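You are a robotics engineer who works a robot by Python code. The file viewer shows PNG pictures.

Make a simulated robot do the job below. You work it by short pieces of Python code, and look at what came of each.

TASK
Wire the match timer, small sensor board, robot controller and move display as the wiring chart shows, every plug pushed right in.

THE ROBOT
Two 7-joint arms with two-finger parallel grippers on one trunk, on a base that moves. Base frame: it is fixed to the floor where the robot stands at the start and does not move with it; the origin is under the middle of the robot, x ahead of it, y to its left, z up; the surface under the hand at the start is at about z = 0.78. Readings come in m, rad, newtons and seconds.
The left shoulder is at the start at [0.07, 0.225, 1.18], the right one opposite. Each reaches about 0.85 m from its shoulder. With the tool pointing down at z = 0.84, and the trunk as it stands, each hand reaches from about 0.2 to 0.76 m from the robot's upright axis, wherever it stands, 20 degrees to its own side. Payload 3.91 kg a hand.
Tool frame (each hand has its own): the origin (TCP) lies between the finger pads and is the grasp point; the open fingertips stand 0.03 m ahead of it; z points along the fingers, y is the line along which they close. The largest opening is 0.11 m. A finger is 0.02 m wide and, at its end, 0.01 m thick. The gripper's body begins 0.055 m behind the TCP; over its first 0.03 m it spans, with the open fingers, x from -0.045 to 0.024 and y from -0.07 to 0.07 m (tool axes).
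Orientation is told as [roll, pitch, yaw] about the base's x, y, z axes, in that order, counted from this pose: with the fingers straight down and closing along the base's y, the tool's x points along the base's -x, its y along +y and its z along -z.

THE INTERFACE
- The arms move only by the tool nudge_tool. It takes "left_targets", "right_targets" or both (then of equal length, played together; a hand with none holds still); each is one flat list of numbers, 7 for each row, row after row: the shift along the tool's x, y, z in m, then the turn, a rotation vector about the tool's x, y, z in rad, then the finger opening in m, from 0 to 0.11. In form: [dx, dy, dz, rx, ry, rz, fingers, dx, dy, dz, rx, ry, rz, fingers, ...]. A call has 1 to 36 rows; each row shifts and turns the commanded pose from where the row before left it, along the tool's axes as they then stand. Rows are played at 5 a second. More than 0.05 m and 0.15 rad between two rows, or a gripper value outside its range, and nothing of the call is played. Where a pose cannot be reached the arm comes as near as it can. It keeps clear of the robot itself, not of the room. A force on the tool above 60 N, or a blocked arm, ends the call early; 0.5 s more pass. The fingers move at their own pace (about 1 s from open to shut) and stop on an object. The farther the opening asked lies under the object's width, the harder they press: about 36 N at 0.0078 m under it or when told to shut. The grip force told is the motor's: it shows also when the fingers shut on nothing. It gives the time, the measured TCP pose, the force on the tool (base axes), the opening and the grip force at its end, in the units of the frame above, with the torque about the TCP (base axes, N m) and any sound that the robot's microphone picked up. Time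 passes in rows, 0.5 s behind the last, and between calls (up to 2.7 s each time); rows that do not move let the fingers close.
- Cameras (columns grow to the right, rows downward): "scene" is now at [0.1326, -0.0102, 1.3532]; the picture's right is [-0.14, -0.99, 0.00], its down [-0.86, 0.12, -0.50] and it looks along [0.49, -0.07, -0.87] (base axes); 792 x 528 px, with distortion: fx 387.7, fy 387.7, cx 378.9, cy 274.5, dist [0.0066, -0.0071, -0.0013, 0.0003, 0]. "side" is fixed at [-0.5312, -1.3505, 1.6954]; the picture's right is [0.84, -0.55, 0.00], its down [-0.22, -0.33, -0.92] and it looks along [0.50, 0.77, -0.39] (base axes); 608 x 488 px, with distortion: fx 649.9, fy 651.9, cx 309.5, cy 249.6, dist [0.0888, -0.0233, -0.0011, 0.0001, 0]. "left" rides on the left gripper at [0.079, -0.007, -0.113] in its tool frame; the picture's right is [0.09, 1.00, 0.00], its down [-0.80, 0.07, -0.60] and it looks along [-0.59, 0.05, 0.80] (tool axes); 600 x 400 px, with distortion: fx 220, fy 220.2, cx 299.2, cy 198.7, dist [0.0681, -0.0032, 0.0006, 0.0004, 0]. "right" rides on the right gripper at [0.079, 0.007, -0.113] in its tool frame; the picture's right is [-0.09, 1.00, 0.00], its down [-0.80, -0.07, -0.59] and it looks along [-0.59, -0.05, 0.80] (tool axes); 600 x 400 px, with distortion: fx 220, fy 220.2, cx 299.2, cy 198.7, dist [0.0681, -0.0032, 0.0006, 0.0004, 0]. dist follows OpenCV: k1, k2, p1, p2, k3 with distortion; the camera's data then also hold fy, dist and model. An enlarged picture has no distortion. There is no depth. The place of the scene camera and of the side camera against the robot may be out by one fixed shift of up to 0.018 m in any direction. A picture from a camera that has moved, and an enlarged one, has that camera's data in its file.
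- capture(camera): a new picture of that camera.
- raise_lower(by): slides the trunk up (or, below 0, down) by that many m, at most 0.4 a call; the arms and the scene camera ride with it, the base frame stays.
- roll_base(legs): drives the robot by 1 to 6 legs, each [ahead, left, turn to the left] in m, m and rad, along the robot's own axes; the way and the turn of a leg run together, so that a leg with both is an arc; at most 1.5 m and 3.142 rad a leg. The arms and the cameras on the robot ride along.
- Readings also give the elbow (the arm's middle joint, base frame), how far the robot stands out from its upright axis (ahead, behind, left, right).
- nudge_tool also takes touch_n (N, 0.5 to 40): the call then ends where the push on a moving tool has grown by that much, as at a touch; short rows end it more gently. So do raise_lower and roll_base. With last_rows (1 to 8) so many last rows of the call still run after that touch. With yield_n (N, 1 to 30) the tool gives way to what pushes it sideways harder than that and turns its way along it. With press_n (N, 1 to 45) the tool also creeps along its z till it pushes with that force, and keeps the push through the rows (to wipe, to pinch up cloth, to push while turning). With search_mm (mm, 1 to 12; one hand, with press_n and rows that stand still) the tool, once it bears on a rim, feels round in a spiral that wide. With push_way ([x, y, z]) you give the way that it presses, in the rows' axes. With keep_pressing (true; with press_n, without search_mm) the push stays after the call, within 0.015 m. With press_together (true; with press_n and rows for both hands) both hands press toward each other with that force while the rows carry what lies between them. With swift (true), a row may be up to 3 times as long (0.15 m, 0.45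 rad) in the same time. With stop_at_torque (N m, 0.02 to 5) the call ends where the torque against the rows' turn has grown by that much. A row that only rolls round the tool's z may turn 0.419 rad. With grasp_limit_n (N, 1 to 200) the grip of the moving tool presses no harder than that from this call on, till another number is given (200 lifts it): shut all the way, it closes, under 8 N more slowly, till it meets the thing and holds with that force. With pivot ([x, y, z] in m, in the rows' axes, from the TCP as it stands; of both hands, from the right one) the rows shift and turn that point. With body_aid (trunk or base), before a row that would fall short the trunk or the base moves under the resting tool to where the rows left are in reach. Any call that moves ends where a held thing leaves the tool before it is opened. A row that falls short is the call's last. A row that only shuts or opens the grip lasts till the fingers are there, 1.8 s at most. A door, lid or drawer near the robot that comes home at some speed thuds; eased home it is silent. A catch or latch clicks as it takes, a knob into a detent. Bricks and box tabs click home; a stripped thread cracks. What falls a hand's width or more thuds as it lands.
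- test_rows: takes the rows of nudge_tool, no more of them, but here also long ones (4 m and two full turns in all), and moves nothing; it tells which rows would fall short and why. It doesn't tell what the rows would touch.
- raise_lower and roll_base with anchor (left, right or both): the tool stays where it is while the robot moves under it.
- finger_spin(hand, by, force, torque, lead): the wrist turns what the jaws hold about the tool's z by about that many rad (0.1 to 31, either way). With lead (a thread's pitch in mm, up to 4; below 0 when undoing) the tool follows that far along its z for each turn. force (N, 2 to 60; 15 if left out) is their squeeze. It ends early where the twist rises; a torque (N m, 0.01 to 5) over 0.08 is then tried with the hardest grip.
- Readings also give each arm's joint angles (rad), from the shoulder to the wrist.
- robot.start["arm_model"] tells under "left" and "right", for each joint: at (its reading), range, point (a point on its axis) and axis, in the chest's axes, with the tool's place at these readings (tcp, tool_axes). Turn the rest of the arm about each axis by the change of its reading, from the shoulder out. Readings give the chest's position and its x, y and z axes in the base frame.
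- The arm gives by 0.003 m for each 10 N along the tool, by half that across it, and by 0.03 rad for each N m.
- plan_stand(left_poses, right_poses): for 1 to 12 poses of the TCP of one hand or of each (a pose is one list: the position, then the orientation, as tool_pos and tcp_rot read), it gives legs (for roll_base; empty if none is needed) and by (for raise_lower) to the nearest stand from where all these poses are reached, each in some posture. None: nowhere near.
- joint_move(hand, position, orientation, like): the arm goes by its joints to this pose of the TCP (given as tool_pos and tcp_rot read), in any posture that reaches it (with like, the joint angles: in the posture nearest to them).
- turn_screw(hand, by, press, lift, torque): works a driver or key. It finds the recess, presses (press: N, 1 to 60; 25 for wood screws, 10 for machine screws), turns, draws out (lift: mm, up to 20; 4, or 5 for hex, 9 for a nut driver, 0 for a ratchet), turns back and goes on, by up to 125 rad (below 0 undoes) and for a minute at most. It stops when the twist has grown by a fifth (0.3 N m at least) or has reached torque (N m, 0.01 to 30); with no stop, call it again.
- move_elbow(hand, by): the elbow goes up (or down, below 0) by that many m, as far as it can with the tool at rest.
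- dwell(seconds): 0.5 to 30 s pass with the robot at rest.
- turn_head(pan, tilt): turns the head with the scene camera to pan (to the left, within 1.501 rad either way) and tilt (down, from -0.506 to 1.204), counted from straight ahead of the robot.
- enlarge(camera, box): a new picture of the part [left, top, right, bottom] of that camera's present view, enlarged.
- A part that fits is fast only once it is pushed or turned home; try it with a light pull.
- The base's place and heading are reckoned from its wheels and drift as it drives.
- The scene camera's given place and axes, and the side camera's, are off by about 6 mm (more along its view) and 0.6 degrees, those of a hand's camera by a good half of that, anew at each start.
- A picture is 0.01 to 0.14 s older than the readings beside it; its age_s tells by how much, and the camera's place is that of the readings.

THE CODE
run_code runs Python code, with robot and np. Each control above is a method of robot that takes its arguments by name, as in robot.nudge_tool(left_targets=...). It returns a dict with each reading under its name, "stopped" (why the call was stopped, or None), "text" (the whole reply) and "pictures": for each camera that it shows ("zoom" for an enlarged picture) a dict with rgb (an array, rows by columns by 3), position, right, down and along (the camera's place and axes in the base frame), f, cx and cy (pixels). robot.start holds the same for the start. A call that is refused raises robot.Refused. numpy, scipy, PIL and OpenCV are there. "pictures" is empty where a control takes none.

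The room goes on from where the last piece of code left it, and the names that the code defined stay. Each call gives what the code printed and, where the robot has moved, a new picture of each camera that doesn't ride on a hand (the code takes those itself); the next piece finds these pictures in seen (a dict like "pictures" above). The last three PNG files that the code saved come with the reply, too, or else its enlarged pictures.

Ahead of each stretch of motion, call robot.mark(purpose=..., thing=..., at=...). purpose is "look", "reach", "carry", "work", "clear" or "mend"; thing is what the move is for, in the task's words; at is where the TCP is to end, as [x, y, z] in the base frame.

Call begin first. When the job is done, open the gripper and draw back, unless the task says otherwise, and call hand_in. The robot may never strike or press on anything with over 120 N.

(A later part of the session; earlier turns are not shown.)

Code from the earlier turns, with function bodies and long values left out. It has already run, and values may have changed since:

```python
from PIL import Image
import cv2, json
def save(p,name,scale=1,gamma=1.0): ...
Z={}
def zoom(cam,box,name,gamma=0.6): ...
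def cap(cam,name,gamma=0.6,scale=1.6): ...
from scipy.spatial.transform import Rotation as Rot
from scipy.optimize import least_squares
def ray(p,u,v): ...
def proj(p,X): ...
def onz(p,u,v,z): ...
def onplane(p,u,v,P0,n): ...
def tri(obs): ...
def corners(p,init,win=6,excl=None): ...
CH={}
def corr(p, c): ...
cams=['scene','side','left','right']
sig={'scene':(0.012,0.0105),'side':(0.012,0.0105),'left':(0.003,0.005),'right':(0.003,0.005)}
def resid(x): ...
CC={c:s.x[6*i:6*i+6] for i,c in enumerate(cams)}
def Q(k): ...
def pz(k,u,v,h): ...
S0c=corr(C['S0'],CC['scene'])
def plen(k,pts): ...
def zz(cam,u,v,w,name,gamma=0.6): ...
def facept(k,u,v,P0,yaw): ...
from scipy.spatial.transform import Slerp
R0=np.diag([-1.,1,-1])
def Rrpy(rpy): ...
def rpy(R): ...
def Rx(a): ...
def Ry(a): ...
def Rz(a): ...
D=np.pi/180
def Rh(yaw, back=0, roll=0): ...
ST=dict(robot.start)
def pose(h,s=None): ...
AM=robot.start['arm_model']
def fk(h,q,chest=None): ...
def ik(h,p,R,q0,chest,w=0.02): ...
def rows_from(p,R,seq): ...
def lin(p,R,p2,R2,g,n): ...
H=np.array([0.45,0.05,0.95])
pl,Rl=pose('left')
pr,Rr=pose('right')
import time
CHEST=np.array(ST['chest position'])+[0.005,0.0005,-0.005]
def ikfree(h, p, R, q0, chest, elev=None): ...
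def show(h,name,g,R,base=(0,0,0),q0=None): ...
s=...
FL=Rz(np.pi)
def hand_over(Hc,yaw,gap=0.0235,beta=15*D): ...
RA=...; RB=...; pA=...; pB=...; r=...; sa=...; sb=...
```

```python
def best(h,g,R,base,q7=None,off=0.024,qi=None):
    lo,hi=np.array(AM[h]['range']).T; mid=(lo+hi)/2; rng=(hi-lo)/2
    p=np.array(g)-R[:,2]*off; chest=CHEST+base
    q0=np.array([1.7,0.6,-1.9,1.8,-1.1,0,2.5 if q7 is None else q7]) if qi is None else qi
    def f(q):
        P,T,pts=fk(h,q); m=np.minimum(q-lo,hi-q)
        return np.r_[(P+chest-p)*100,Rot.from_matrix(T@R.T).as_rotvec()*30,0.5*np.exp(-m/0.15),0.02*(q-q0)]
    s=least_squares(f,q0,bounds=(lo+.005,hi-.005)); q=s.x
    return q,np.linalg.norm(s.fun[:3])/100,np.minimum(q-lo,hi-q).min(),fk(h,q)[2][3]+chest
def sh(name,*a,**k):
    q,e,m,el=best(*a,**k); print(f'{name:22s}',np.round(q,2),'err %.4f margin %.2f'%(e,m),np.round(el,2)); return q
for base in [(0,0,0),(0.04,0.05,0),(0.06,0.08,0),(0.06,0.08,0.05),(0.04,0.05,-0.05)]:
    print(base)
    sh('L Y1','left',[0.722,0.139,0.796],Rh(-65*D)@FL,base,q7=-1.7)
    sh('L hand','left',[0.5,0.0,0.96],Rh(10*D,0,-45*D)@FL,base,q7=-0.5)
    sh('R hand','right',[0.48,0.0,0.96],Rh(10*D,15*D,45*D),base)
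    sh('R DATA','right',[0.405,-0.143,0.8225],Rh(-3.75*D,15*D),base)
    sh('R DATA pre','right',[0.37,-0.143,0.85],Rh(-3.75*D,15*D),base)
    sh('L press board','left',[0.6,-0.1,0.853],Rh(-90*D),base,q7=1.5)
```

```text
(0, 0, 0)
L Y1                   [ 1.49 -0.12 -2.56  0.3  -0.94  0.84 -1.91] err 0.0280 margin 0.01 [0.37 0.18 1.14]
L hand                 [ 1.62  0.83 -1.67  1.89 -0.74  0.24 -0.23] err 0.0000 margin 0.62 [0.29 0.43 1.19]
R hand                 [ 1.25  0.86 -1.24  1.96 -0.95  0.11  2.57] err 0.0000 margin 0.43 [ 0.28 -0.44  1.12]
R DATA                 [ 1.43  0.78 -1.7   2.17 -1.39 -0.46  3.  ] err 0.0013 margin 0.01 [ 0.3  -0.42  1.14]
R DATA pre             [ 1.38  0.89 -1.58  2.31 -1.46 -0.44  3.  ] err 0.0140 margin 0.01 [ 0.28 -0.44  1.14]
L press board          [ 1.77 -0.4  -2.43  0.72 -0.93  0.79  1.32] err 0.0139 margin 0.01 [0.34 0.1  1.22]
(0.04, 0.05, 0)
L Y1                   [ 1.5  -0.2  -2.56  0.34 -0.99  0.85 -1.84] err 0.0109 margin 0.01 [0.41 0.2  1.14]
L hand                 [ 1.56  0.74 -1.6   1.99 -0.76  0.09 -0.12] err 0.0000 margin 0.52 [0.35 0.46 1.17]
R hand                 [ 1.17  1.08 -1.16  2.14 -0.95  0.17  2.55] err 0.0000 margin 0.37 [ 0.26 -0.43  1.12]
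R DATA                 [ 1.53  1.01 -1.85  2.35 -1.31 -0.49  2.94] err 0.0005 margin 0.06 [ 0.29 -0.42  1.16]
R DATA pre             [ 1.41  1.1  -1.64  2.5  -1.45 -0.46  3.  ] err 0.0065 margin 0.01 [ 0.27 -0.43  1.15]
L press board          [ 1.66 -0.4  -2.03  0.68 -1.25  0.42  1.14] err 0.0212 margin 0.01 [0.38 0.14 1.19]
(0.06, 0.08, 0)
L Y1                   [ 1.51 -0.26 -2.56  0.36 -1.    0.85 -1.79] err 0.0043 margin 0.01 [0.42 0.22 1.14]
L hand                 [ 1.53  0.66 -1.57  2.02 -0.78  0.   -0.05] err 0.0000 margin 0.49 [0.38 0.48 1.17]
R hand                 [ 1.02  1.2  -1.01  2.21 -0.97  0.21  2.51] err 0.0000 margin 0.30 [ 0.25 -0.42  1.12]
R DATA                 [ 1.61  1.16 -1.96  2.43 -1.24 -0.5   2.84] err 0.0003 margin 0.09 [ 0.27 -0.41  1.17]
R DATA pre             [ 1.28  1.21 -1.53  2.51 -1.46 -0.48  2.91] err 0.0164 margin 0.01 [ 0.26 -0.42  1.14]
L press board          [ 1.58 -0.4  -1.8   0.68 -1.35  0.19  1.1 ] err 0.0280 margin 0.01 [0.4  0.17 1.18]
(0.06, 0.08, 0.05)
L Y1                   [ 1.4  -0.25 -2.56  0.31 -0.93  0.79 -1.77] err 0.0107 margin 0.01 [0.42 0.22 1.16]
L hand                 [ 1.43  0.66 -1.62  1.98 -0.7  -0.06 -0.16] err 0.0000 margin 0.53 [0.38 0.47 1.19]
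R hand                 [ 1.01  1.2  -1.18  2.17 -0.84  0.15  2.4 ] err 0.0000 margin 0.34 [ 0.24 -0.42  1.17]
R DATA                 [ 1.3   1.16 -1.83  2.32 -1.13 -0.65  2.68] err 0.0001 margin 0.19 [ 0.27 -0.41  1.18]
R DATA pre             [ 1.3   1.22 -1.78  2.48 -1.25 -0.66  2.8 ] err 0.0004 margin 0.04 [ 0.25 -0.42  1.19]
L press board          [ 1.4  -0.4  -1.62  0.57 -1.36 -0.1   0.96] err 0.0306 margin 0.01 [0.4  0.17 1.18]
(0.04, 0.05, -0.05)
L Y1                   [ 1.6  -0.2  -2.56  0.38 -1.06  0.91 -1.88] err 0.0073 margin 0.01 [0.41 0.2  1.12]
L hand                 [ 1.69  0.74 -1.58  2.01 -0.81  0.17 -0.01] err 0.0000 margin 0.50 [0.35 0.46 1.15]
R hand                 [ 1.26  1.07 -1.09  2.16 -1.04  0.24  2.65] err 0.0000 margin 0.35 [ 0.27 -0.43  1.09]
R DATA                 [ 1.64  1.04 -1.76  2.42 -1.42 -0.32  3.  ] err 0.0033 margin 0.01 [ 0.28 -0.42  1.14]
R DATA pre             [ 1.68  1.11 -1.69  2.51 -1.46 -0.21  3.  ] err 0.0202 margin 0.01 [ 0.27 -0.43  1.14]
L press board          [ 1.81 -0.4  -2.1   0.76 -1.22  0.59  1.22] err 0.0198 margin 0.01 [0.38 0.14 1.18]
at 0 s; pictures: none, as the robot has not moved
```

```python
def _prep(h):
    m=AM[h]; P=np.array(m['point']); A=np.array(m['axis']); A/=np.linalg.norm(A,axis=1)[:,None]
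    K=np.array([[[0,-a[2],a[1]],[a[2],0,-a[0]],[-a[1],a[0],0]] for a in A]); T=np.array(m['tool_axes']).T; U,_,V=np.linalg.svd(T)
    return P,A,K,K@K,np.array(m['at']),np.array(m['tcp']),U@V,np.array(m['range'])
PR={h:_prep(h) for h in ['left','right']}
def fkj(h,q):
    P,A,K,K2,at,tcp,T,_=PR[h]; d=q-at; Rs=np.eye(3)+np.sin(d)[:,None,None]*K+(1-np.cos(d))[:,None,None]*K2
    R=np.eye(3);t=np.zeros(3);pts=np.zeros((7,3));ax=np.zeros((7,3))
    for i in range(7):
        pts[i]=R@P[i]+t; ax[i]=R@A[i]; R=R@Rs[i]; t=pts[i]-R@P[i]
    p=R@tcp+t
    return p,R@T,np.vstack([np.cross(ax,p-pts).T,ax.T]),pts
def ikq(h,p,R,q0,stand,it=60):
    x,y,th,dz=stand; B=Rz(th); pl_=B.T@(p-[x,y,0])-[0.0085,0,1.176+dz]; Rl_=B.T@R
    lo,hi=PR[h][7].T; q=np.array(q0,float); W=np.r_[[100]*3,[30]*3]
    for k in range(it):
        P,T,J,pts=fkj(h,q); e=np.r_[pl_-P,cv2.Rodrigues(Rl_@T.T)[0].ravel()]
        a=0.5*np.exp(-(q-lo)/0.2); b=0.5*np.exp(-(hi-q)/0.2)
        Aa=np.vstack([W[:,None]*J,np.diag(-a/0.2),np.diag(b/0.2),0.3*np.eye(7)]); bb=np.r_[W*e,-a,-b,np.zeros(7)]
        dq=np.linalg.lstsq(Aa,bb,rcond=None)[0]; n=np.abs(dq).max(); q=np.clip(q+dq*min(1,0.3/max(n,1e-9)),lo,hi)
        if n<1e-3: break
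    return q,np.linalg.norm(e[:3]),np.minimum(q-lo,hi-q).min(),B@(pts[3]+[0.0085,0,1.176+dz])+[x,y,0]
def evalset(S,stand,verbose=False):
    out=[]
    for name,h,g,R,q7 in S:
        q,e,m,el=ikq(h,np.array(g)-R[:,2]*0.023,R,[1.6,0.6,-1.8,1.8,-1.0,0,q7],stand); out.append(m-30*e)
        if verbose: print(f'{name:12s}{h:6s}',np.round(q,2),'err %.4f margin %.2f'%(e,m),np.round(el,2))
    return min(out)
SY=[('Y1','left',[0.722,0.139,0.796],Rh(-65*D)@FL,-1.7),('hoA','left',[0.5,-0.03,0.96],Rh(0,0,-45*D)@FL,-.5),('hoB','right',[0.48,-0.03,0.96],Rh(0,10*D,45*D),2.5),
 ('DATA','right',[0.41,-0.143,0.8225],Rh(-3.75*D,10*D),2.5),('DATApre','right',[0.37,-0.143,0.86],Rh(-3.75*D,10*D),2.5),('press','left',[0.6,-0.06,0.853],Rh(-90*D,0,0),1.5)]
t0=time.time(); res=[]
for x in [-0.04,0,0.04]:
  for y in [0,0.06,0.12]:
    for th in [-0.2,-0.35,-0.5]:
      for dz in [0,0.05]: res.append((evalset(SY,(x,y,th,dz)),(x,y,th,dz)))
res.sort(reverse=True); print(time.time()-t0); print(res[:10]); evalset(SY,res[0][1],True)
Sd=corr(robot.start['pictures']['side'],CC['side'])
print('leg feet',onz(Sd,235,460,0),onz(Sd,223,448,0)); print('legs top',[onz(S0c,u,v,0.4) for u,v in [(100,427),(240,440),(590,410),(690,388)]])
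a=zz('side',230,400,220,'legs',0.45); Image.fromarray(a).save('a.png')
```

```text
2.4488086700439453
[(np.float64(0.37497746713290003), (0.04, 0.12, -0.5, 0.05)), (np.float64(0.35448576973278817), (0, 0.12, -0.5, 0.05)), (np.float64(0.3523271390781109), (0.04, 0.12, -0.35, 0.05)), (np.float64(0.3258105744934946), (0.04, 0.12, -0.5, 0)), (np.float64(0.32188337789795557), (0, 0.12, -0.5, 0)), (np.float64(0.2994473748501083), (0, 0.06, -0.5, 0.05)), (np.float64(0.2758748727228092), (0.04, 0.12, -0.35, 0)), (np.float64(0.23941496955678768), (0, 0.06, -0.5, 0)), (np.float64(0.23662189333383396), (0.04, 0.06, -0.5, 0.05)), (np.float64(0.2124969407430232), (-0.04, 0, -0.5, 0))]
Y1          left   [ 1.53  0.61 -2.11  0.97 -1.07  0.28 -1.76] err 0.0000 margin 0.39 [0.51 0.3  1.21]
hoA         left   [ 1.25  1.17 -1.44  2.14 -0.72 -0.05 -0.22] err 0.0000 margin 0.38 [0.46 0.45 1.19]
hoB         right  [ 1.49  0.52 -1.66  1.65 -0.81  0.42  2.38] err 0.0000 margin 0.62 [ 0.17 -0.36  1.2 ]
DATA        right  [ 1.62  0.4  -2.04  1.8  -1.02 -0.2   2.5 ] err 0.0000 margin 0.45 [ 0.2  -0.34  1.23]
DATApre     right  [ 1.74  0.49 -2.05  2.02 -1.06 -0.18  2.61] err 0.0000 margin 0.40 [ 0.17 -0.35  1.26]
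press       left   [ 1.7   0.23 -2.16  1.19 -1.09  0.33  1.5 ] err 0.0000 margin 0.38 [0.5  0.19 1.26]
leg feet [0.3289 0.4436 0.    ] [0.3211 0.5287 0.    ]
legs top [array([0.3372, 0.6014, 0.4   ]), array([0.2683, 0.2809, 0.4   ]), array([ 0.2289, -0.54  ,  0.4   ]), array([ 0.2466, -0.805 ,  0.4   ])]
at 0 s; pictures: a.png
```

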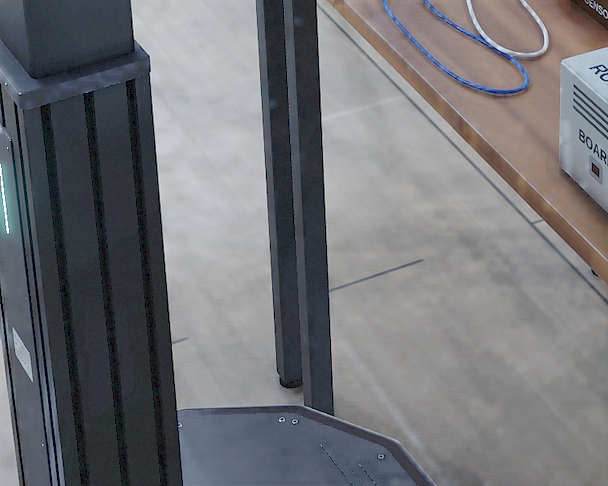

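```python
import itertools
def search(S,xs,ys,ths,dzs,n=6):
    res=sorted([(round(float(evalset(S,s)),2),s) for s in itertools.product(xs,ys,ths,dzs)],reverse=True); print(res[:n]); evalset(S,res[0][1],True); return res
SC=[('BOARD','right',[0.224,-0.29,0.8225],Rh(-4.7*D,15*D),2.5),('BOARDpre','right',[0.185,-0.29,0.86],Rh(-4.7*D,15*D),2.5),('SCREEN','right',[0.213,-0.43,0.8225],Rh(-4.7*D,15*D),2.5),('SCREENpre','right',[0.175,-0.43,0.86],Rh(-4.7*D,15*D),2.5),
('pressC','left',[0.385,-0.30,0.897],Rh(-90*D,20*D),1.5),('B1','left',[0.283,0.175,0.796],Rh(88*D)@FL,1.3),('hoA','left',[0.33,-0.12,0.99],Rh(0,0,-45*D)@FL,-.5),('hoB','right',[0.31,-0.12,0.99],Rh(0,15*D,45*D),2.5)]
SD=[('IN','right',[0.525,-0.364,0.8225],Rh(3*D,20*D),2.5),('INup','right',[0.48,-0.364,0.98],Rh(3*D,20*D),2.5),('dsp','left',[0.59,-0.33,0.91],Rh(-87*D,20*D),1.5),('B2','left',[0.32,0.1,0.796],Rh(88*D)@FL,1.3),('hoA','left',[0.4,-0.2,1.02],Rh(0,0,-45*D)@FL,-.5),('hoB','right',[0.38,-0.2,1.02],Rh(0,20*D,45*D),2.5)]
SW=[('W1','right',[0.449,0.172,0.796],Rh(70*D),1.8),('OUT','right',[0.47,0.197,0.8225],Rh(-3.5*D),2.5),('CLOCK','right',[0.42,0.017,0.8225],Rh(-3.5*D),2.5),('CLOCKpre','right',[0.385,0.017,0.85],Rh(-3.5*D),2.5),('behindT','left',[0.61,0.19,0.82],Rh(-3.5*D)@FL,-.5),('press','left',[0.6,0.0,0.853],Rh(-90*D,0,0),1.5)]
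r1=search(SC,[-0.2,-0.14,-0.08],[-0.25,-0.17,-0.1,-0.03],[-0.3,-0.45,-0.6],[0,0.06,0.12])
r2=search(SD,[-0.08,-0.02,0.04],[-0.3,-0.22,-0.15],[-0.3,-0.45,-0.6],[0,0.06,0.12])
r3=search(SW,[-0.08,-0.02,0.04],[0.05,0.12,0.2],[0,-0.15,-0.3,-0.45],[0,0.06])
r4=search(SC+SD,[-0.14,-0.1,-0.06,-0.02],[-0.25,-0.2,-0.15,-0.1],[-0.45,-0.6,-0.75],[0.06,0.12])
```

```text
[(0.5, (-0.2, -0.03, -0.45, 0.12)), (0.5, (-0.2, -0.03, -0.6, 0.12)), (0.43, (-0.2, -0.03, -0.6, 0.06)), (0.41, (-0.14, -0.03, -0.45, 0.12)), (0.41, (-0.2, -0.1, -0.45, 0.12)), (0.4, (-0.2, -0.03, -0.45, 0.06))]
BOARD       right  [ 1.34  0.4  -1.93  1.55 -0.92 -0.38  2.29] err 0.0000 margin 0.55 [-0.03 -0.47  1.23]
BOARDpre    right  [ 1.45  0.5  -1.97  1.79 -0.97 -0.39  2.42] err 0.0000 margin 0.50 [-0.04 -0.5   1.26]
SCREEN      right  [ 1.33  0.68 -1.88  1.48 -0.85 -0.25  1.94] err 0.0000 margin 0.62 [-0.09 -0.53  1.23]
SCREENpre   right  [ 1.43  0.83 -1.92  1.71 -0.9  -0.27  2.02] err 0.0000 margin 0.57 [-0.13 -0.55  1.26]
pressC      left   [ 1.47  0.15 -1.92  0.88 -0.88  0.26  1.29] err 0.0000 margin 0.55 [0.24 0.03 1.26]
B1          left   [ 1.15  1.35 -1.85  1.79 -0.91 -0.23  0.8 ] err 0.0000 margin 0.56 [0.16 0.37 1.26]
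hoA         left   [ 1.37  1.19 -1.67  1.9  -0.61  0.17 -0.42] err 0.0000 margin 0.61 [0.2  0.33 1.27]
hoB         right  [ 1.34  0.34 -1.59  1.43 -0.76  0.26  2.34] err 0.0000 margin 0.66 [-0.01 -0.46  1.23]
[(0.4, (-0.08, -0.22, -0.3, 0.12)), (0.39, (-0.08, -0.22, -0.3, 0.06)), (0.38, (-0.08, -0.15, -0.3, 0.06)), (0.31, (-0.08, -0.15, -0.45, 0.06)), (0.3, (-0.08, -0.15, -0.3, 0.12)), (0.28, (-0.02, -0.15, -0.3, 0.12))]
IN          right  [ 1.09  0.   -1.42  0.78 -0.93 -0.51  1.72] err 0.0000 margin 0.40 [ 0.19 -0.52  1.16]
INup        right  [ 1.74  0.15 -1.97  1.42 -1.02 -0.05  2.51] err 0.0000 margin 0.45 [ 0.2  -0.57  1.34]
dsp         left   [ 1.5   0.21 -1.99  0.74 -0.91  0.46  1.05] err 0.0000 margin 0.56 [ 0.35 -0.07  1.27]
B2          left   [ 0.96  1.53 -1.74  1.89 -0.82 -0.25  0.53] err 0.0000 margin 0.62 [0.17 0.25 1.28]
hoA         left   [ 1.39  1.36 -1.62  2.07 -0.72  0.28 -0.51] err 0.0000 margin 0.44 [0.22 0.22 1.28]
hoB         right  [ 1.04  0.41 -1.26  1.83 -0.89 -0.28  2.47] err 0.0000 margin 0.54 [ 0.13 -0.63  1.16]
[(0.14, (0.04, 0.2, -0.3, 0.06)), (0.12, (0.04, 0.2, -0.3, 0)), (-0.01, (0.04, 0.2, -0.45, 0)), (-0.02, (0.04, 0.12, -0.15, 0.06)), (-0.02, (0.04, 0.12, -0.15, 0)), (-0.03, (0.04, 0.05, 0, 0.06))]
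W1          right  [ 1.49 -0.15 -2.01  1.36 -1.13  0.01  1.58] err 0.0000 margin 0.25 [ 0.34 -0.06  1.2 ]
OUT         right  [ 1.45 -0.21 -1.89  1.22 -1.26 -0.01  2.78] err 0.0001 margin 0.19 [ 0.34 -0.04  1.2 ]
CLOCK       right  [ 1.59  0.36 -2.02  1.76 -1.13 -0.06  2.71] err 0.0000 margin 0.29 [ 0.29 -0.21  1.23]
CLOCKpre    right  [ 1.63  0.43 -1.99  1.94 -1.18 -0.08  2.81] err 0.0001 margin 0.19 [ 0.28 -0.22  1.25]
behindT     left   [ 1.62  0.41 -2.12  1.32 -1.06  0.17 -0.39] err 0.0000 margin 0.41 [0.48 0.41 1.24]
press       left   [ 1.57 -0.25 -2.23  0.65 -1.14  0.51  1.31] err 0.0002 margin 0.15 [0.42 0.22 1.23]
[(0.1, (-0.06, -0.1, -0.45, 0.12)), (0.09, (-0.1, -0.1, -0.45, 0.06)), (0.05, (-0.06, -0.15, -0.6, 0.12)), (0.02, (-0.06, -0.15, -0.45, 0.12)), (-0.01, (-0.06, -0.1, -0.45, 0.06)), (-0.02, (-0.1, -0.2, -0.45, 0.12))]
BOARD       right  [ 1.18  0.5  -1.91  2.   -1.06 -0.75  2.56] err 0.0000 margin 0.41 [ 0.08 -0.56  1.19]
BOARDpre    right  [ 1.25  0.54 -1.92  2.19 -1.19 -0.77  2.76] err 0.0001 margin 0.24 [ 0.07 -0.57  1.21]
SCREEN      right  [ 1.13  0.98 -1.81  2.02 -0.85 -0.6   2.02] err 0.0000 margin 0.49 [-0.05 -0.62  1.22]
SCREENpre   right  [ 1.14  1.13 -1.76  2.21 -0.93 -0.62  2.07] err 0.0000 margin 0.30 [-0.09 -0.63  1.23]
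pressC      left   [ 1.49  0.49 -1.9   1.69 -0.86 -0.13  1.6 ] err 0.0000 margin 0.61 [0.4  0.06 1.27]
B1          left   [ 0.72  1.7  -1.77  2.13 -0.57 -0.38  0.62] err 0.0000 margin 0.39 [0.22 0.35 1.31]
hoA         left   [ 1.31  1.61 -1.79  2.41 -0.51  0.01 -0.51] err 0.0001 margin 0.11 [0.24 0.34 1.29]
hoB         right  [ 1.05  0.49 -1.41  1.97 -0.85 -0.18  2.44] err 0.0000 margin 0.54 [ 0.07 -0.55  1.16]
IN          right  [ 1.19  0.02 -1.62  0.71 -0.89 -0.24  1.66] err 0.0000 margin 0.42 [ 0.17 -0.44  1.19]
INup        right  [ 1.74  0.24 -1.99  1.39 -0.95  0.02  2.26] err 0.0000 margin 0.51 [ 0.15 -0.51  1.34]
dsp         left   [ 1.49  0.16 -1.98  0.69 -0.89  0.41  1.21] err 0.0000 margin 0.56 [ 0.38 -0.03  1.26]
B2          left   [ 0.88  1.47 -1.73  2.09 -0.81 -0.44  0.86] err 0.0000 margin 0.43 [0.27 0.32 1.26]
hoA         left   [ 1.22  1.26 -1.45  2.16 -0.69  0.02 -0.31] err 0.0000 margin 0.35 [0.32 0.28 1.26]
hoB         right  [ 1.23  0.59 -1.43  1.85 -0.8   0.03  2.4 ] err 0.0000 margin 0.60 [ 0.06 -0.58  1.21]
at 0 s; pictures: none, as the robot has not moved
```

```python
LOG=[]
def upd(r,quiet=False):
    for k,v in r.items():
        if k not in('pictures',): ST[k]=v
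    LOG.append({k:v for k,v in r.items() if k!='pictures'})
    if not quiet: print(r['text'])
    return r
def leg_to(x,y,th):
    x0,y0,t0=ST['robot x, y, heading']; d=Rz(-t0)[:2,:2]@[x-x0,y-y0]; t=th-t0
    V=np.eye(2) if abs(t)<1e-6 else np.array([[np.sin(t)/t,-(1-np.cos(t))/t],[(1-np.cos(t))/t,np.sin(t)/t]])
    a=np.linalg.solve(V,d); return [float(a[0]),float(a[1]),float(t)]
evalset(SY,(0.02,0.09,-0.42,0.05),True)
robot.mark(purpose='reach',thing='yellow lead, first plug',at=[0.722,0.139,0.82])
upd(robot.roll_base(legs=[leg_to(0.02,0.09,-0.42)]),True); print(ST['stopped'])
upd(robot.raise_lower(by=0.05),True)
upd(robot.turn_head(pan=0.25,tilt=1.0))
```

```text
Y1          left   [ 1.49  0.44 -2.14  0.72 -1.09  0.39 -1.89] err 0.0000 margin 0.38 [0.48 0.26 1.19]
hoA         left   [ 1.36  1.13 -1.55  2.06 -0.7   0.05 -0.27] err 0.0000 margin 0.45 [0.42 0.45 1.2 ]
hoB         right  [ 1.45  0.54 -1.6   1.66 -0.82  0.35  2.42] err 0.0000 margin 0.58 [ 0.18 -0.38  1.19]
DATA        right  [ 1.6   0.4  -2.02  1.8  -1.04 -0.21  2.58] err 0.0000 margin 0.42 [ 0.21 -0.35  1.23]
DATApre     right  [ 1.7   0.49 -2.02  2.01 -1.1  -0.21  2.69] err 0.0000 margin 0.31 [ 0.19 -0.37  1.26]
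press       left   [ 1.69  0.17 -2.17  1.09 -1.1   0.36  1.39] err 0.0000 margin 0.37 [0.46 0.17 1.25]
None
t: 4.2
left_tool_pos: [0.5604, 0.2029, 1.1972]
left_tcp_rot: [-0.001, 0.001, -0.412]
left_wrist_force: [-0.4, 0.3, 0.2]
left_torque: [0.04, 0.01, -0.03]
left_opening: 0.11
left_grip_force: 0.1
left_joint angles: [-0.305, 2.478, 0.517, 1.745, -1.415, 0.84, 2.201]
left_elbow: [0.3249, 0.3951, 1.4518]
right_tool_pos: [0.3403, -0.2143, 1.1559]
right_tcp_rot: [-0.002, 0.003, -0.412]
right_wrist_force: [-0.6, 0.0, 0.0]
right_torque: [0.01, -0.01, 0.04]
right_opening: 0.11
right_grip_force: 0.1
right_joint angles: [2.45, 0.639, -1.979, 1.963, -1.466, 0.688, 2.786]
right_elbow: [0.0786, -0.3626, 1.4143]
trunk travel left (down, up): [-0.725, 0.215]
robot x, y, heading: [0.0154, 0.0891, -0.413]
stands out: [0.504, 0.265, 0.483, 0.462]
chest position: [0.024, 0.0912, 1.2267]
chest axes: [[0.9164, -0.4002, -0.0036], [0.4002, 0.9164, -0.0005], [0.0035, -0.001, 1.0]]
head pan, tilt: [0.248, 0.998]
at 4 s; pictures: scene, side
```

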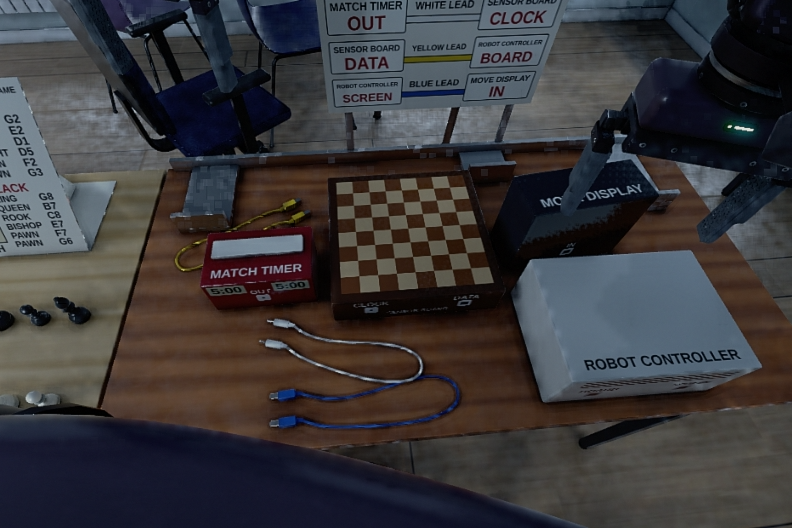

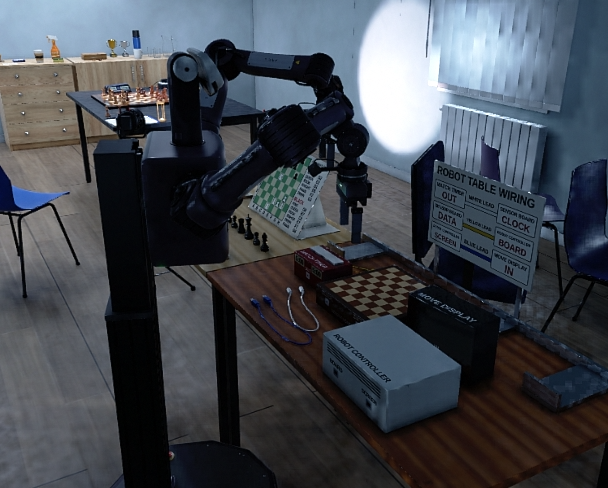

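```python
BOARDP=s.x[24:30].copy() if hasattr(s,'x') else np.array([0.4574,0.0636,0.8542,-0.0645,0.0319,0.0319])
print(BOARDP)
def bpt(b,i,j):
    ex=np.array([np.cos(b[3]),np.sin(b[3]),0]); ey=np.array([np.sin(b[3]),-np.cos(b[3]),0]); return b[:3]+ex*j*b[4]+ey*i*b[5]
SZ={'scene':(792,528),'side':(608,488),'left':(600,400),'right':(600,400)}
def view(cam,pts,name,pad=8,minw=0):
    p0=robot.capture(camera=cam)['pictures'][cam]; p0['cam']=cam; Z[name+'_full']=p0
    uv=np.array([proj(corr(p0,CC[cam]),X) for X in pts]); W,Hh=SZ[cam]
    c=(uv.min(0)+uv.max(0))/2; w=max(np.ptp(uv[:,0])+2*pad,(np.ptp(uv[:,1])+2*pad)*W/Hh,minw); h=w*Hh/W
    box=[int(max(0,c[0]-w/2)),int(max(0,c[1]-h/2)),int(min(W,c[0]+w/2)),int(min(Hh,c[1]+h/2))]
    p=robot.enlarge(camera=cam,box=box)['pictures']['zoom']; p['cam']=cam; Z[name]=p; return p
def chess(cam,name,b=None):
    b=BOARDP if b is None else b
    p=view(cam,[bpt(b,i,j) for i in(0,8) for j in(0,8)],name); q=Q(name)
    g=cv2.cvtColor(np.asarray(p['rgb']),cv2.COLOR_RGB2GRAY).astype(np.float32)
    P=np.array([proj(q,bpt(b,i+.5,j+.5)) for i in range(8) for j in range(8)]); sg=np.array([1 if (i+j)%2 else -1 for i in range(8) for j in range(8)])
    P=np.array([proj(q,bpt(b,i+a,j+c)) for i in range(8) for j in range(8) for a in(.1,.9) for c in(.1,.9)]); sg=np.repeat(sg,4)
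    bs=None
    for dx in range(-20,21):
        for dy in range(-20,21):
            u=np.clip(P[:,0]+dx,0,g.shape[1]-1).astype(int);v=np.clip(P[:,1]+dy,0,g.shape[0]-1).astype(int); sc=(g[v,u]*sg).sum()
            if bs is None or sc>bs[0]: bs=(sc,dx,dy)
    CH[name]=corners(p,{(i,j):tuple(proj(q,bpt(b,i,j))+bs[1:]) for i in(0,8) for j in(0,8)})
def fitboard(names,b0=None,freez=True):
    b0=BOARDP if b0 is None else b0
    def f(x):
        b=b0.copy(); b[:4]+=x; r=[]
        for k in names:
            q=Q(k)
            for (i,j),uv in zip(*CH[k]): r+=list(proj(q,bpt(b,i,j))-uv)
        return r
    s_=least_squares(f,np.zeros(4),x_scale=0.01); print(names,'d',s_.x,'rms',np.sqrt(np.mean(s_.fun**2))); return s_.x
chess('scene','cs1'); fitboard(['cs1'])
chess('right','cr1'); fitboard(['cr1'])
chess('left','cl1'); fitboard(['cl1'])
for k in ['cs','cr','cl','cd']: fitboard([k])
save(Z['cl1_full'],'a.png',1.5,0.7); save(Z['cr1_full'],'b.png',1.5,0.7)
```

```text
[ 0.4574  0.0636  0.8542 -0.0645  0.0319  0.0319]
39 4.051857e-06
['cs1'] d [-0.     -0.0004  0.     -0.0002] rms 0.02153255197481192
33 0.08685708
['cr1'] d [ 0.0017  0.0013 -0.0016  0.0005] rms 0.1400778809767393
39 0.14179139
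['cl1'] d [ 0.003   0.0035 -0.0009 -0.0001] rms 0.15145017090001664
['cs'] d [-0.0002  0.      0.0003 -0.    ] rms 0.15328982723913337
['cr'] d [-0.0001 -0.0001  0.0003 -0.0001] rms 0.15148559135276998
['cl'] d [0.     0.0001 0.0002 0.0001] rms 0.1167127936826624
['cd'] d [-0.001  -0.0014  0.0009 -0.0002] rms 0.12224472835584835
at 4 s; pictures: a.png, b.png
```

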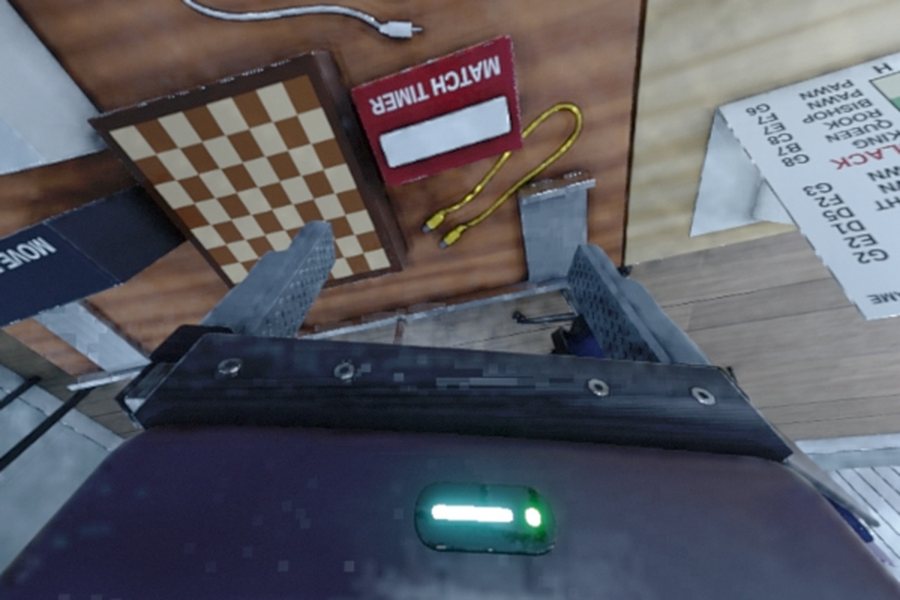

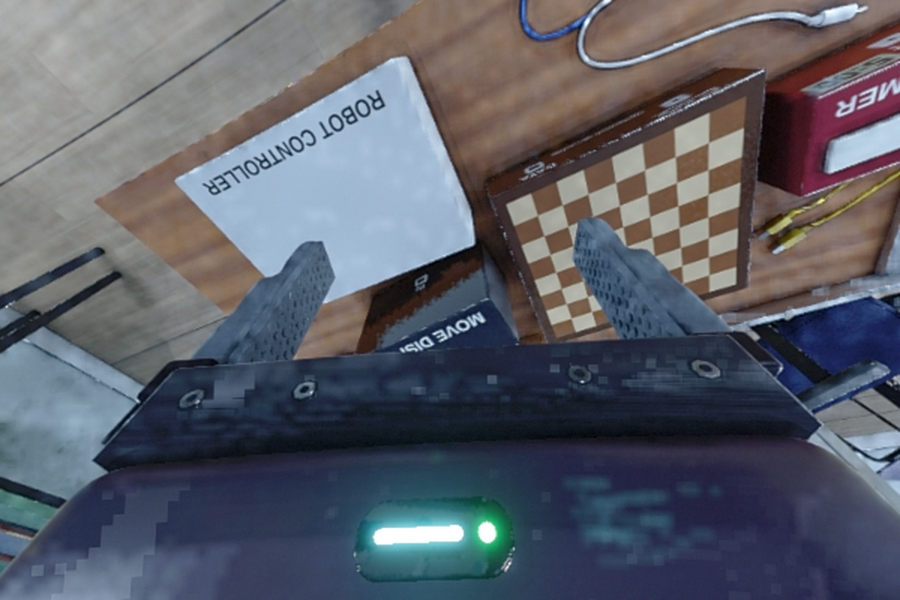

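```python
def overlay(name,pts,fn,gamma=0.6,scale=1,lines=None,ret=False):
    q=Q(name); a=(255*(np.asarray(q['rgb'])/255.)**gamma).astype(np.uint8)
    a=cv2.resize(a,None,fx=scale,fy=scale,interpolation=cv2.INTER_CUBIC)
    P=lambda X: tuple(np.round(((proj(q,X)+.5)*scale-.5)*16).astype(int).tolist())
    for X in pts: cv2.circle(a,P(X),24,(0,255,0),-1,cv2.LINE_AA,4)
    for A,B,*c in (lines or []): cv2.line(a,P(A),P(B),c[0] if c else (255,0,0),1,cv2.LINE_AA,4)
    if ret: return a
    Image.fromarray(a).save(fn)
overlay('cs1',[bpt(BOARDP,i,j) for i in range(9) for j in range(9)],'a.png',scale=1.5); print(CH['cs1'][1][:5])
```

```text
[[183.989  424.0258]
 [179.3262 363.5621]
 [174.8937 306.0838]
 [170.6748 251.3753]
 [166.6544 199.2409]]
at 4 s; pictures: a.png
```

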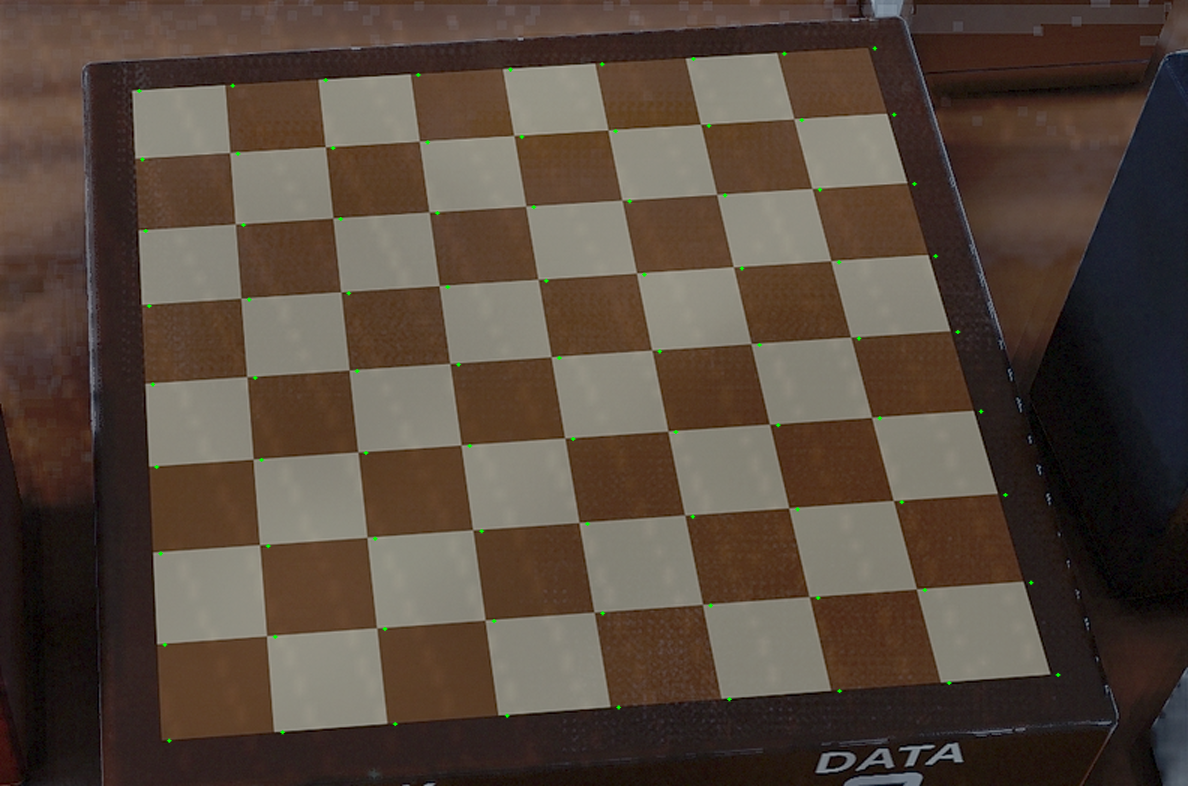

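```python
def chessfit(name,b=None):
    b=BOARDP if b is None else b
    p=Z[name]; q=Q(name)
    g=cv2.cvtColor(np.asarray(p['rgb']),cv2.COLOR_RGB2GRAY).astype(np.float32)
    P=np.array([proj(q,bpt(b,i+a,j+c)) for i in range(8) for j in range(8) for a in(.02,.15,.85,.98) for c in(.02,.15,.85,.98)]); sg=np.repeat([1 if (i+j)%2 else -1 for i in range(8) for j in range(8)],16)
    bs=None
    for dx in range(-24,25):
        for dy in range(-24,25):
            u=np.clip(P[:,0]+dx+.5,0,g.shape[1]-1).astype(int);v=np.clip(P[:,1]+dy+.5,0,g.shape[0]-1).astype(int); sc=(g[v,u]*sg).sum()
            if bs is None or sc>bs[0]: bs=(sc,dx,dy)
    CH[name]=corners(p,{(i,j):tuple(proj(q,bpt(b,i,j))+bs[1:]) for i in(0,8) for j in(0,8)},win=8)
def chess(cam,name,b=None):
    b=BOARDP if b is None else b
    view(cam,[bpt(b,i,j) for i in(0,8) for j in(0,8)],name); chessfit(name,b)
chessfit('cs1'); fitboard(['cs1'])
STANDOF={'cs':0,'cd':0,'cr':0,'cl':0,'cs1':1,'cr1':1,'cl1':1}
def chessBA(nst,verbose=True):
    def f(x):
        cc={c:x[6*i:6*i+6] for i,c in enumerate(cams)}; b=x[24:30]; dr=np.r_[np.zeros(3),x[30:]].reshape(-1,3); r=[]
        for c in cams: r+=list(cc[c][:3]/sig[c][0])+list(cc[c][3:]/sig[c][1])
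        for k,st in STANDOF.items():
            bb=b.copy(); bb[:2]+=dr[st][:2]; bb[3]+=dr[st][2]; q=corr(Z[k],cc[Z[k]['cam']]); ij,uv=CH[k]
            for (i,j),w in zip(ij[::2],uv[::2]): r+=list((proj(q,bpt(bb,i,j))-w)/0.8)
        r+=list(x[30:]/0.01)
        return np.array(r)
    x0=np.r_[np.concatenate([CC[c] for c in cams]),BOARDP,np.zeros(3*(nst-1))]
    s_=least_squares(f,x0,x_scale=0.01)
    if verbose: print({c:s_.x[6*i:6*i+6] for i,c in enumerate(cams)}); print(s_.x[24:30],s_.x[30:],np.sqrt(np.mean(s_.fun**2)))
    return s_.x
xb=chessBA(2)
stand=(*ST['robot x, y, heading'],ST['chest position'][2]-1.1808)
Rg=Rh(-65*D)@FL
for g in [[0.722,0.139,0.93],[0.68,0.16,1.0]]:
    q,e,m,el=ikq('left',np.array(g),Rg,[1.6,0.6,-1.8,1.8,-1.0,0,-1.7],stand); print(q,e,m,el)
    qa=np.array(ST['left_joint angles'])
    for t in np.linspace(0,1,9):
        P,T,_,pts=fkj('left',qa+(q-qa)*t); w=lambda X: Rz(stand[2])@(X+[0.0085,0,1.176+stand[3]])+[stand[0],stand[1],0]
        print('  ',np.round(w(P),2),np.round(Rz(stand[2])@T[:,2],2),np.round(w(pts[3]),2))
```

```text
49 0.17234963
['cs1'] d [0.0004 0.0023 0.0002 0.0007] rms 0.1765376959004147
{'scene': array([ 0.0018,  0.006 , -0.0075, -0.0046,  0.0036, -0.0136]), 'side': array([-0.0016, -0.0006,  0.0255,  0.0043,  0.0042, -0.0042]), 'left': array([-0.0071, -0.003 , -0.002 ,  0.0023, -0.0006, -0.0048]), 'right': array([-0.0021,  0.0001,  0.0001,  0.0064,  0.0056,  0.0036])}
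[ 0.4524  0.0611  0.862  -0.0632  0.0313  0.0314] [0.0017 0.0032 0.0005] 0.41213426537831643
[ 1.7778  0.4892 -2.2617  0.9096 -1.198   0.5032 -1.8408] 1.9692845197326393e-05 0.26805495171373983 [0.4709 0.2735 1.2669]
   [0.56 0.2  1.2 ] [ 0.01 -0.   -1.  ] [0.33 0.39 1.45]
   [0.59 0.32 1.19] [ 0.07 -0.21 -0.97] [0.29 0.47 1.41]
   [0.6  0.4  1.13] [ 0.1  -0.4  -0.91] [0.28 0.52 1.34]
   [0.6  0.4  1.03] [ 0.05 -0.56 -0.83] [0.29 0.54 1.26]
   [0.6  0.35 0.94] [-0.05 -0.65 -0.76] [0.33 0.52 1.2 ]
   [0.61 0.26 0.88] [-0.2  -0.64 -0.74] [0.38 0.48 1.17]
   [0.61 0.19 0.85] [-0.29 -0.51 -0.81] [0.43 0.41 1.17]
   [0.65 0.15 0.86] [-0.24 -0.28 -0.93] [0.46 0.34 1.2 ]
   [0.72 0.14 0.93] [ 0. -0. -1.] [0.47 0.27 1.27]
[ 2.0478  0.65   -2.322   1.2714 -1.2543  0.4896 -1.7361] 3.0479622580358223e-05 0.21174810211837114 [0.4488 0.3297 1.3249]
   [0.56 0.2  1.2 ] [ 0.01 -0.   -1.  ] [0.33 0.39 1.45]
   [0.58 0.31 1.2 ] [ 0.07 -0.19 -0.98] [0.29 0.47 1.41]
   [0.58 0.38 1.14] [ 0.09 -0.38 -0.92] [0.27 0.52 1.35]
   [0.59 0.38 1.06] [ 0.05 -0.54 -0.84] [0.28 0.54 1.28]
   [0.59 0.32 0.99] [-0.06 -0.64 -0.77] [0.31 0.53 1.22]
   [0.59 0.24 0.95] [-0.2  -0.63 -0.75] [0.37 0.49 1.19]
   [0.6  0.17 0.93] [-0.28 -0.5  -0.82] [0.42 0.44 1.21]
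   [0.62 0.14 0.94] [-0.22 -0.28 -0.93] [0.45 0.38 1.25]
   [0.68 0.16 1.  ] [ 0. -0. -1.] [0.45 0.33 1.32]
at 4 s; pictures: none, as the robot has not moved
```

```python
S1=dict(seen['scene']); S1['cam']='scene'; Z['S1']=S1; D1=dict(seen['side']); D1['cam']='side'; Z['D1']=D1
print('notice top right',tri([(Q('S1'),18,78),(Q('D1'),324,163)]))
print('notice bottom right',tri([(Q('S1'),87,250),(Q('D1'),297,238)]))
print('chart bottom left',tri([(Q('S1'),329,113),(Q('D1'),428,239)]))
print('chart bottom right',tri([(Q('S1'),530,103),(Q('D1'),530,290)]))
for g in [[0.64,0.11,1.03],[0.66,0.10,1.0]]:
    q,e,m,el=ikq('left',np.array(g),Rg,[1.6,0.6,-1.8,1.8,-1.0,0,-1.7],stand); print(q,e,m,el)
    for t in np.linspace(0,1,9):
        P,T,_,pts=fkj('left',qa+(q-qa)*t); print('  ',np.round(w(P),2),'cam',np.round(w(P+T@[0.11,0,-0.13]),2),'wrist',np.round(w(pts[5]),2))
```

```text
notice top right (array([0.7472, 0.4846, 1.0824]), [0.0024, 0.0024])
notice bottom right (array([0.6681, 0.5446, 0.7913]), [0.0026, 0.0026])
chart bottom left (array([0.8467, 0.0455, 0.9178]), [0.0015, 0.0015])
chart bottom right (array([ 0.819 , -0.3718,  0.9192]), [0.0019, 0.0019])
[ 2.1533  0.5874 -2.3235  1.4294 -1.243   0.5292 -1.5461] 2.6874262421287148e-05 0.22307154000417184 [0.4392 0.3166 1.3537]
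   [0.56 0.2  1.2 ] cam [0.46 0.24 1.33] wrist [0.56 0.2  1.39]
   [0.58 0.31 1.2 ] cam [0.48 0.39 1.3 ] wrist [0.56 0.35 1.38]
   [0.58 0.37 1.14] cam [0.5  0.49 1.22] wrist [0.56 0.44 1.32]
   [0.58 0.35 1.07] cam [0.54 0.51 1.12] wrist [0.58 0.46 1.23]
   [0.58 0.28 1.01] cam [0.62 0.45 1.03] wrist [0.6  0.41 1.15]
   [0.58 0.19 0.98] cam [0.68 0.32 1.01] wrist [0.63 0.31 1.12]
   [0.57 0.12 0.97] cam [0.72 0.18 1.04] wrist [0.64 0.21 1.12]
   [0.59 0.09 0.98] cam [0.71 0.06 1.1 ] wrist [0.64 0.14 1.16]
   [0.64 0.11 1.03] cam [0.69 0.01 1.16] wrist [0.64 0.11 1.22]
[ 2.0392  0.5387 -2.2977  1.304  -1.2199  0.5086 -1.5844] 2.000344928874026e-05 0.24622866451060976 [0.4521 0.2967 1.3311]
   [0.56 0.2  1.2 ] cam [0.46 0.24 1.33] wrist [0.56 0.2  1.39]
   [0.58 0.31 1.19] cam [0.48 0.4  1.3 ] wrist [0.57 0.35 1.38]
   [0.58 0.37 1.14] cam [0.5  0.5  1.22] wrist [0.57 0.45 1.31]
   [0.59 0.36 1.06] cam [0.55 0.52 1.1 ] wrist [0.58 0.47 1.21]
   [0.59 0.29 0.99] cam [0.62 0.46 1.01] wrist [0.61 0.42 1.13]
   [0.59 0.2  0.95] cam [0.69 0.33 0.98] wrist [0.63 0.32 1.09]
   [0.58 0.12 0.94] cam [0.73 0.19 1.  ] wrist [0.65 0.22 1.09]
   [0.6  0.09 0.95] cam [0.73 0.06 1.06] wrist [0.65 0.14 1.13]
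   [0.66 0.1  1.  ] cam [0.71 0.   1.13] wrist [0.66 0.1  1.19]
at 4 s; pictures: none, as the robot has not moved
```

```python
g=np.array([0.63,0.11,1.02])
q,e,m,el=ikq('left',g,Rg,[1.6,0.6,-1.8,1.8,-1.0,0,-1.7],stand); print(q,e,m)
robot.mark(purpose='reach',thing='yellow lead, first plug',at=[0.722,0.139,0.82])
try:
    upd(robot.joint_move(hand='left',position=g.tolist(),orientation=rpy(Rg).tolist(),like=q.tolist()))
except robot.Refused as ex: print('refused',ex)
```

```text
[ 2.1445  0.6133 -2.3103  1.4824 -1.2323  0.4941 -1.5129] 2.3166630674708554e-05 0.23379012818112943
t: 10.2
left_tool_pos: [0.6291, 0.1091, 1.0192]
left_tcp_rot: [0.001, 0.002, 2.006]
left_wrist_force: [-0.6, -0.5, -0.5]
left_torque: [-0.02, 0.03, 0.02]
left_opening: 0.11
left_grip_force: 0.1
left_joint angles: [2.112, 0.632, -2.257, 1.494, -1.257, 0.452, -1.508]
left_elbow: [0.4387, 0.3324, 1.3501]
right_tool_pos: [0.3401, -0.2134, 1.1559]
right_tcp_rot: [-0.002, 0.003, -0.412]
right_wrist_force: [0.1, 0.4, 1.1]
right_torque: [0.02, -0.04, -0.01]
right_opening: 0.11
right_grip_force: 0.0
right_joint angles: [2.447, 0.644, -1.977, 1.97, -1.463, 0.682, 2.791]
right_elbow: [0.08, -0.3626, 1.4177]
trunk travel left (down, up): [-0.725, 0.215]
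robot x, y, heading: [0.0154, 0.0891, -0.413]
stands out: [0.641, 0.265, 0.471, 0.463]
chest position: [0.0243, 0.0902, 1.2296]
chest axes: [[0.9164, -0.4002, -0.0042], [0.4002, 0.9164, -0.0003], [0.004, -0.0014, 1.0]]
head pan, tilt: [0.248, 0.998]
at 10 s; pictures: scene, side
```

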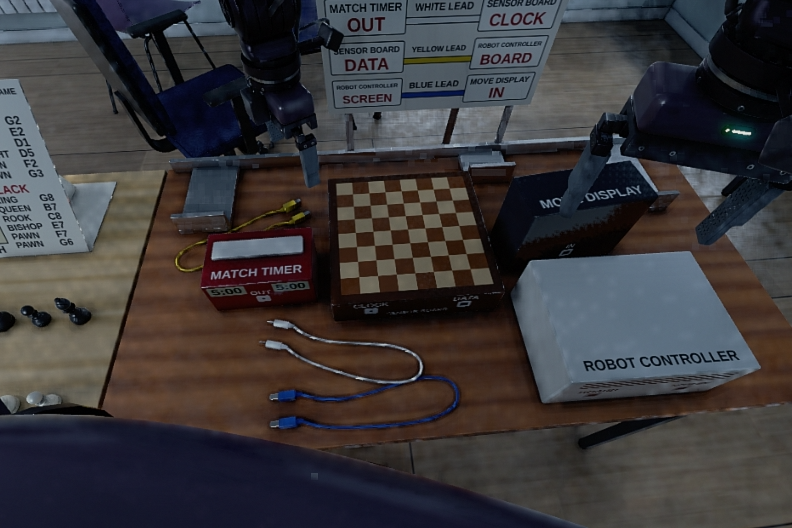

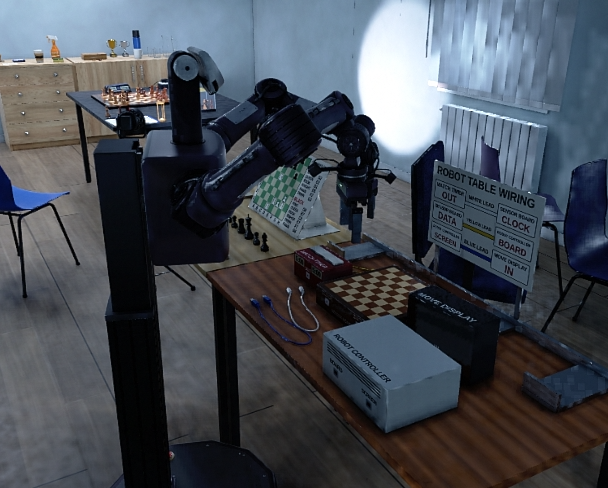

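```python
chess('left','cl2'); fitboard(['cl2']); STANDOF['cl2']=1
view('left',[[0.66,0.09,0.79],[0.74,0.18,0.81]],'y_a',pad=5)
save(Z['y_a'],'a.png',2,0.7); save(Z['cl2_full'],'b.png',1.5,0.7)
a=zz('scene',285,90,200,'g4',0.45); Image.fromarray(a).save('c.png')
```

```text
14 0.09040533
['cl2'] d [ 0.0061 -0.0031  0.0003 -0.0003] rms 0.10187228399907138
at 10 s; pictures: a.png, b.png, c.png
```

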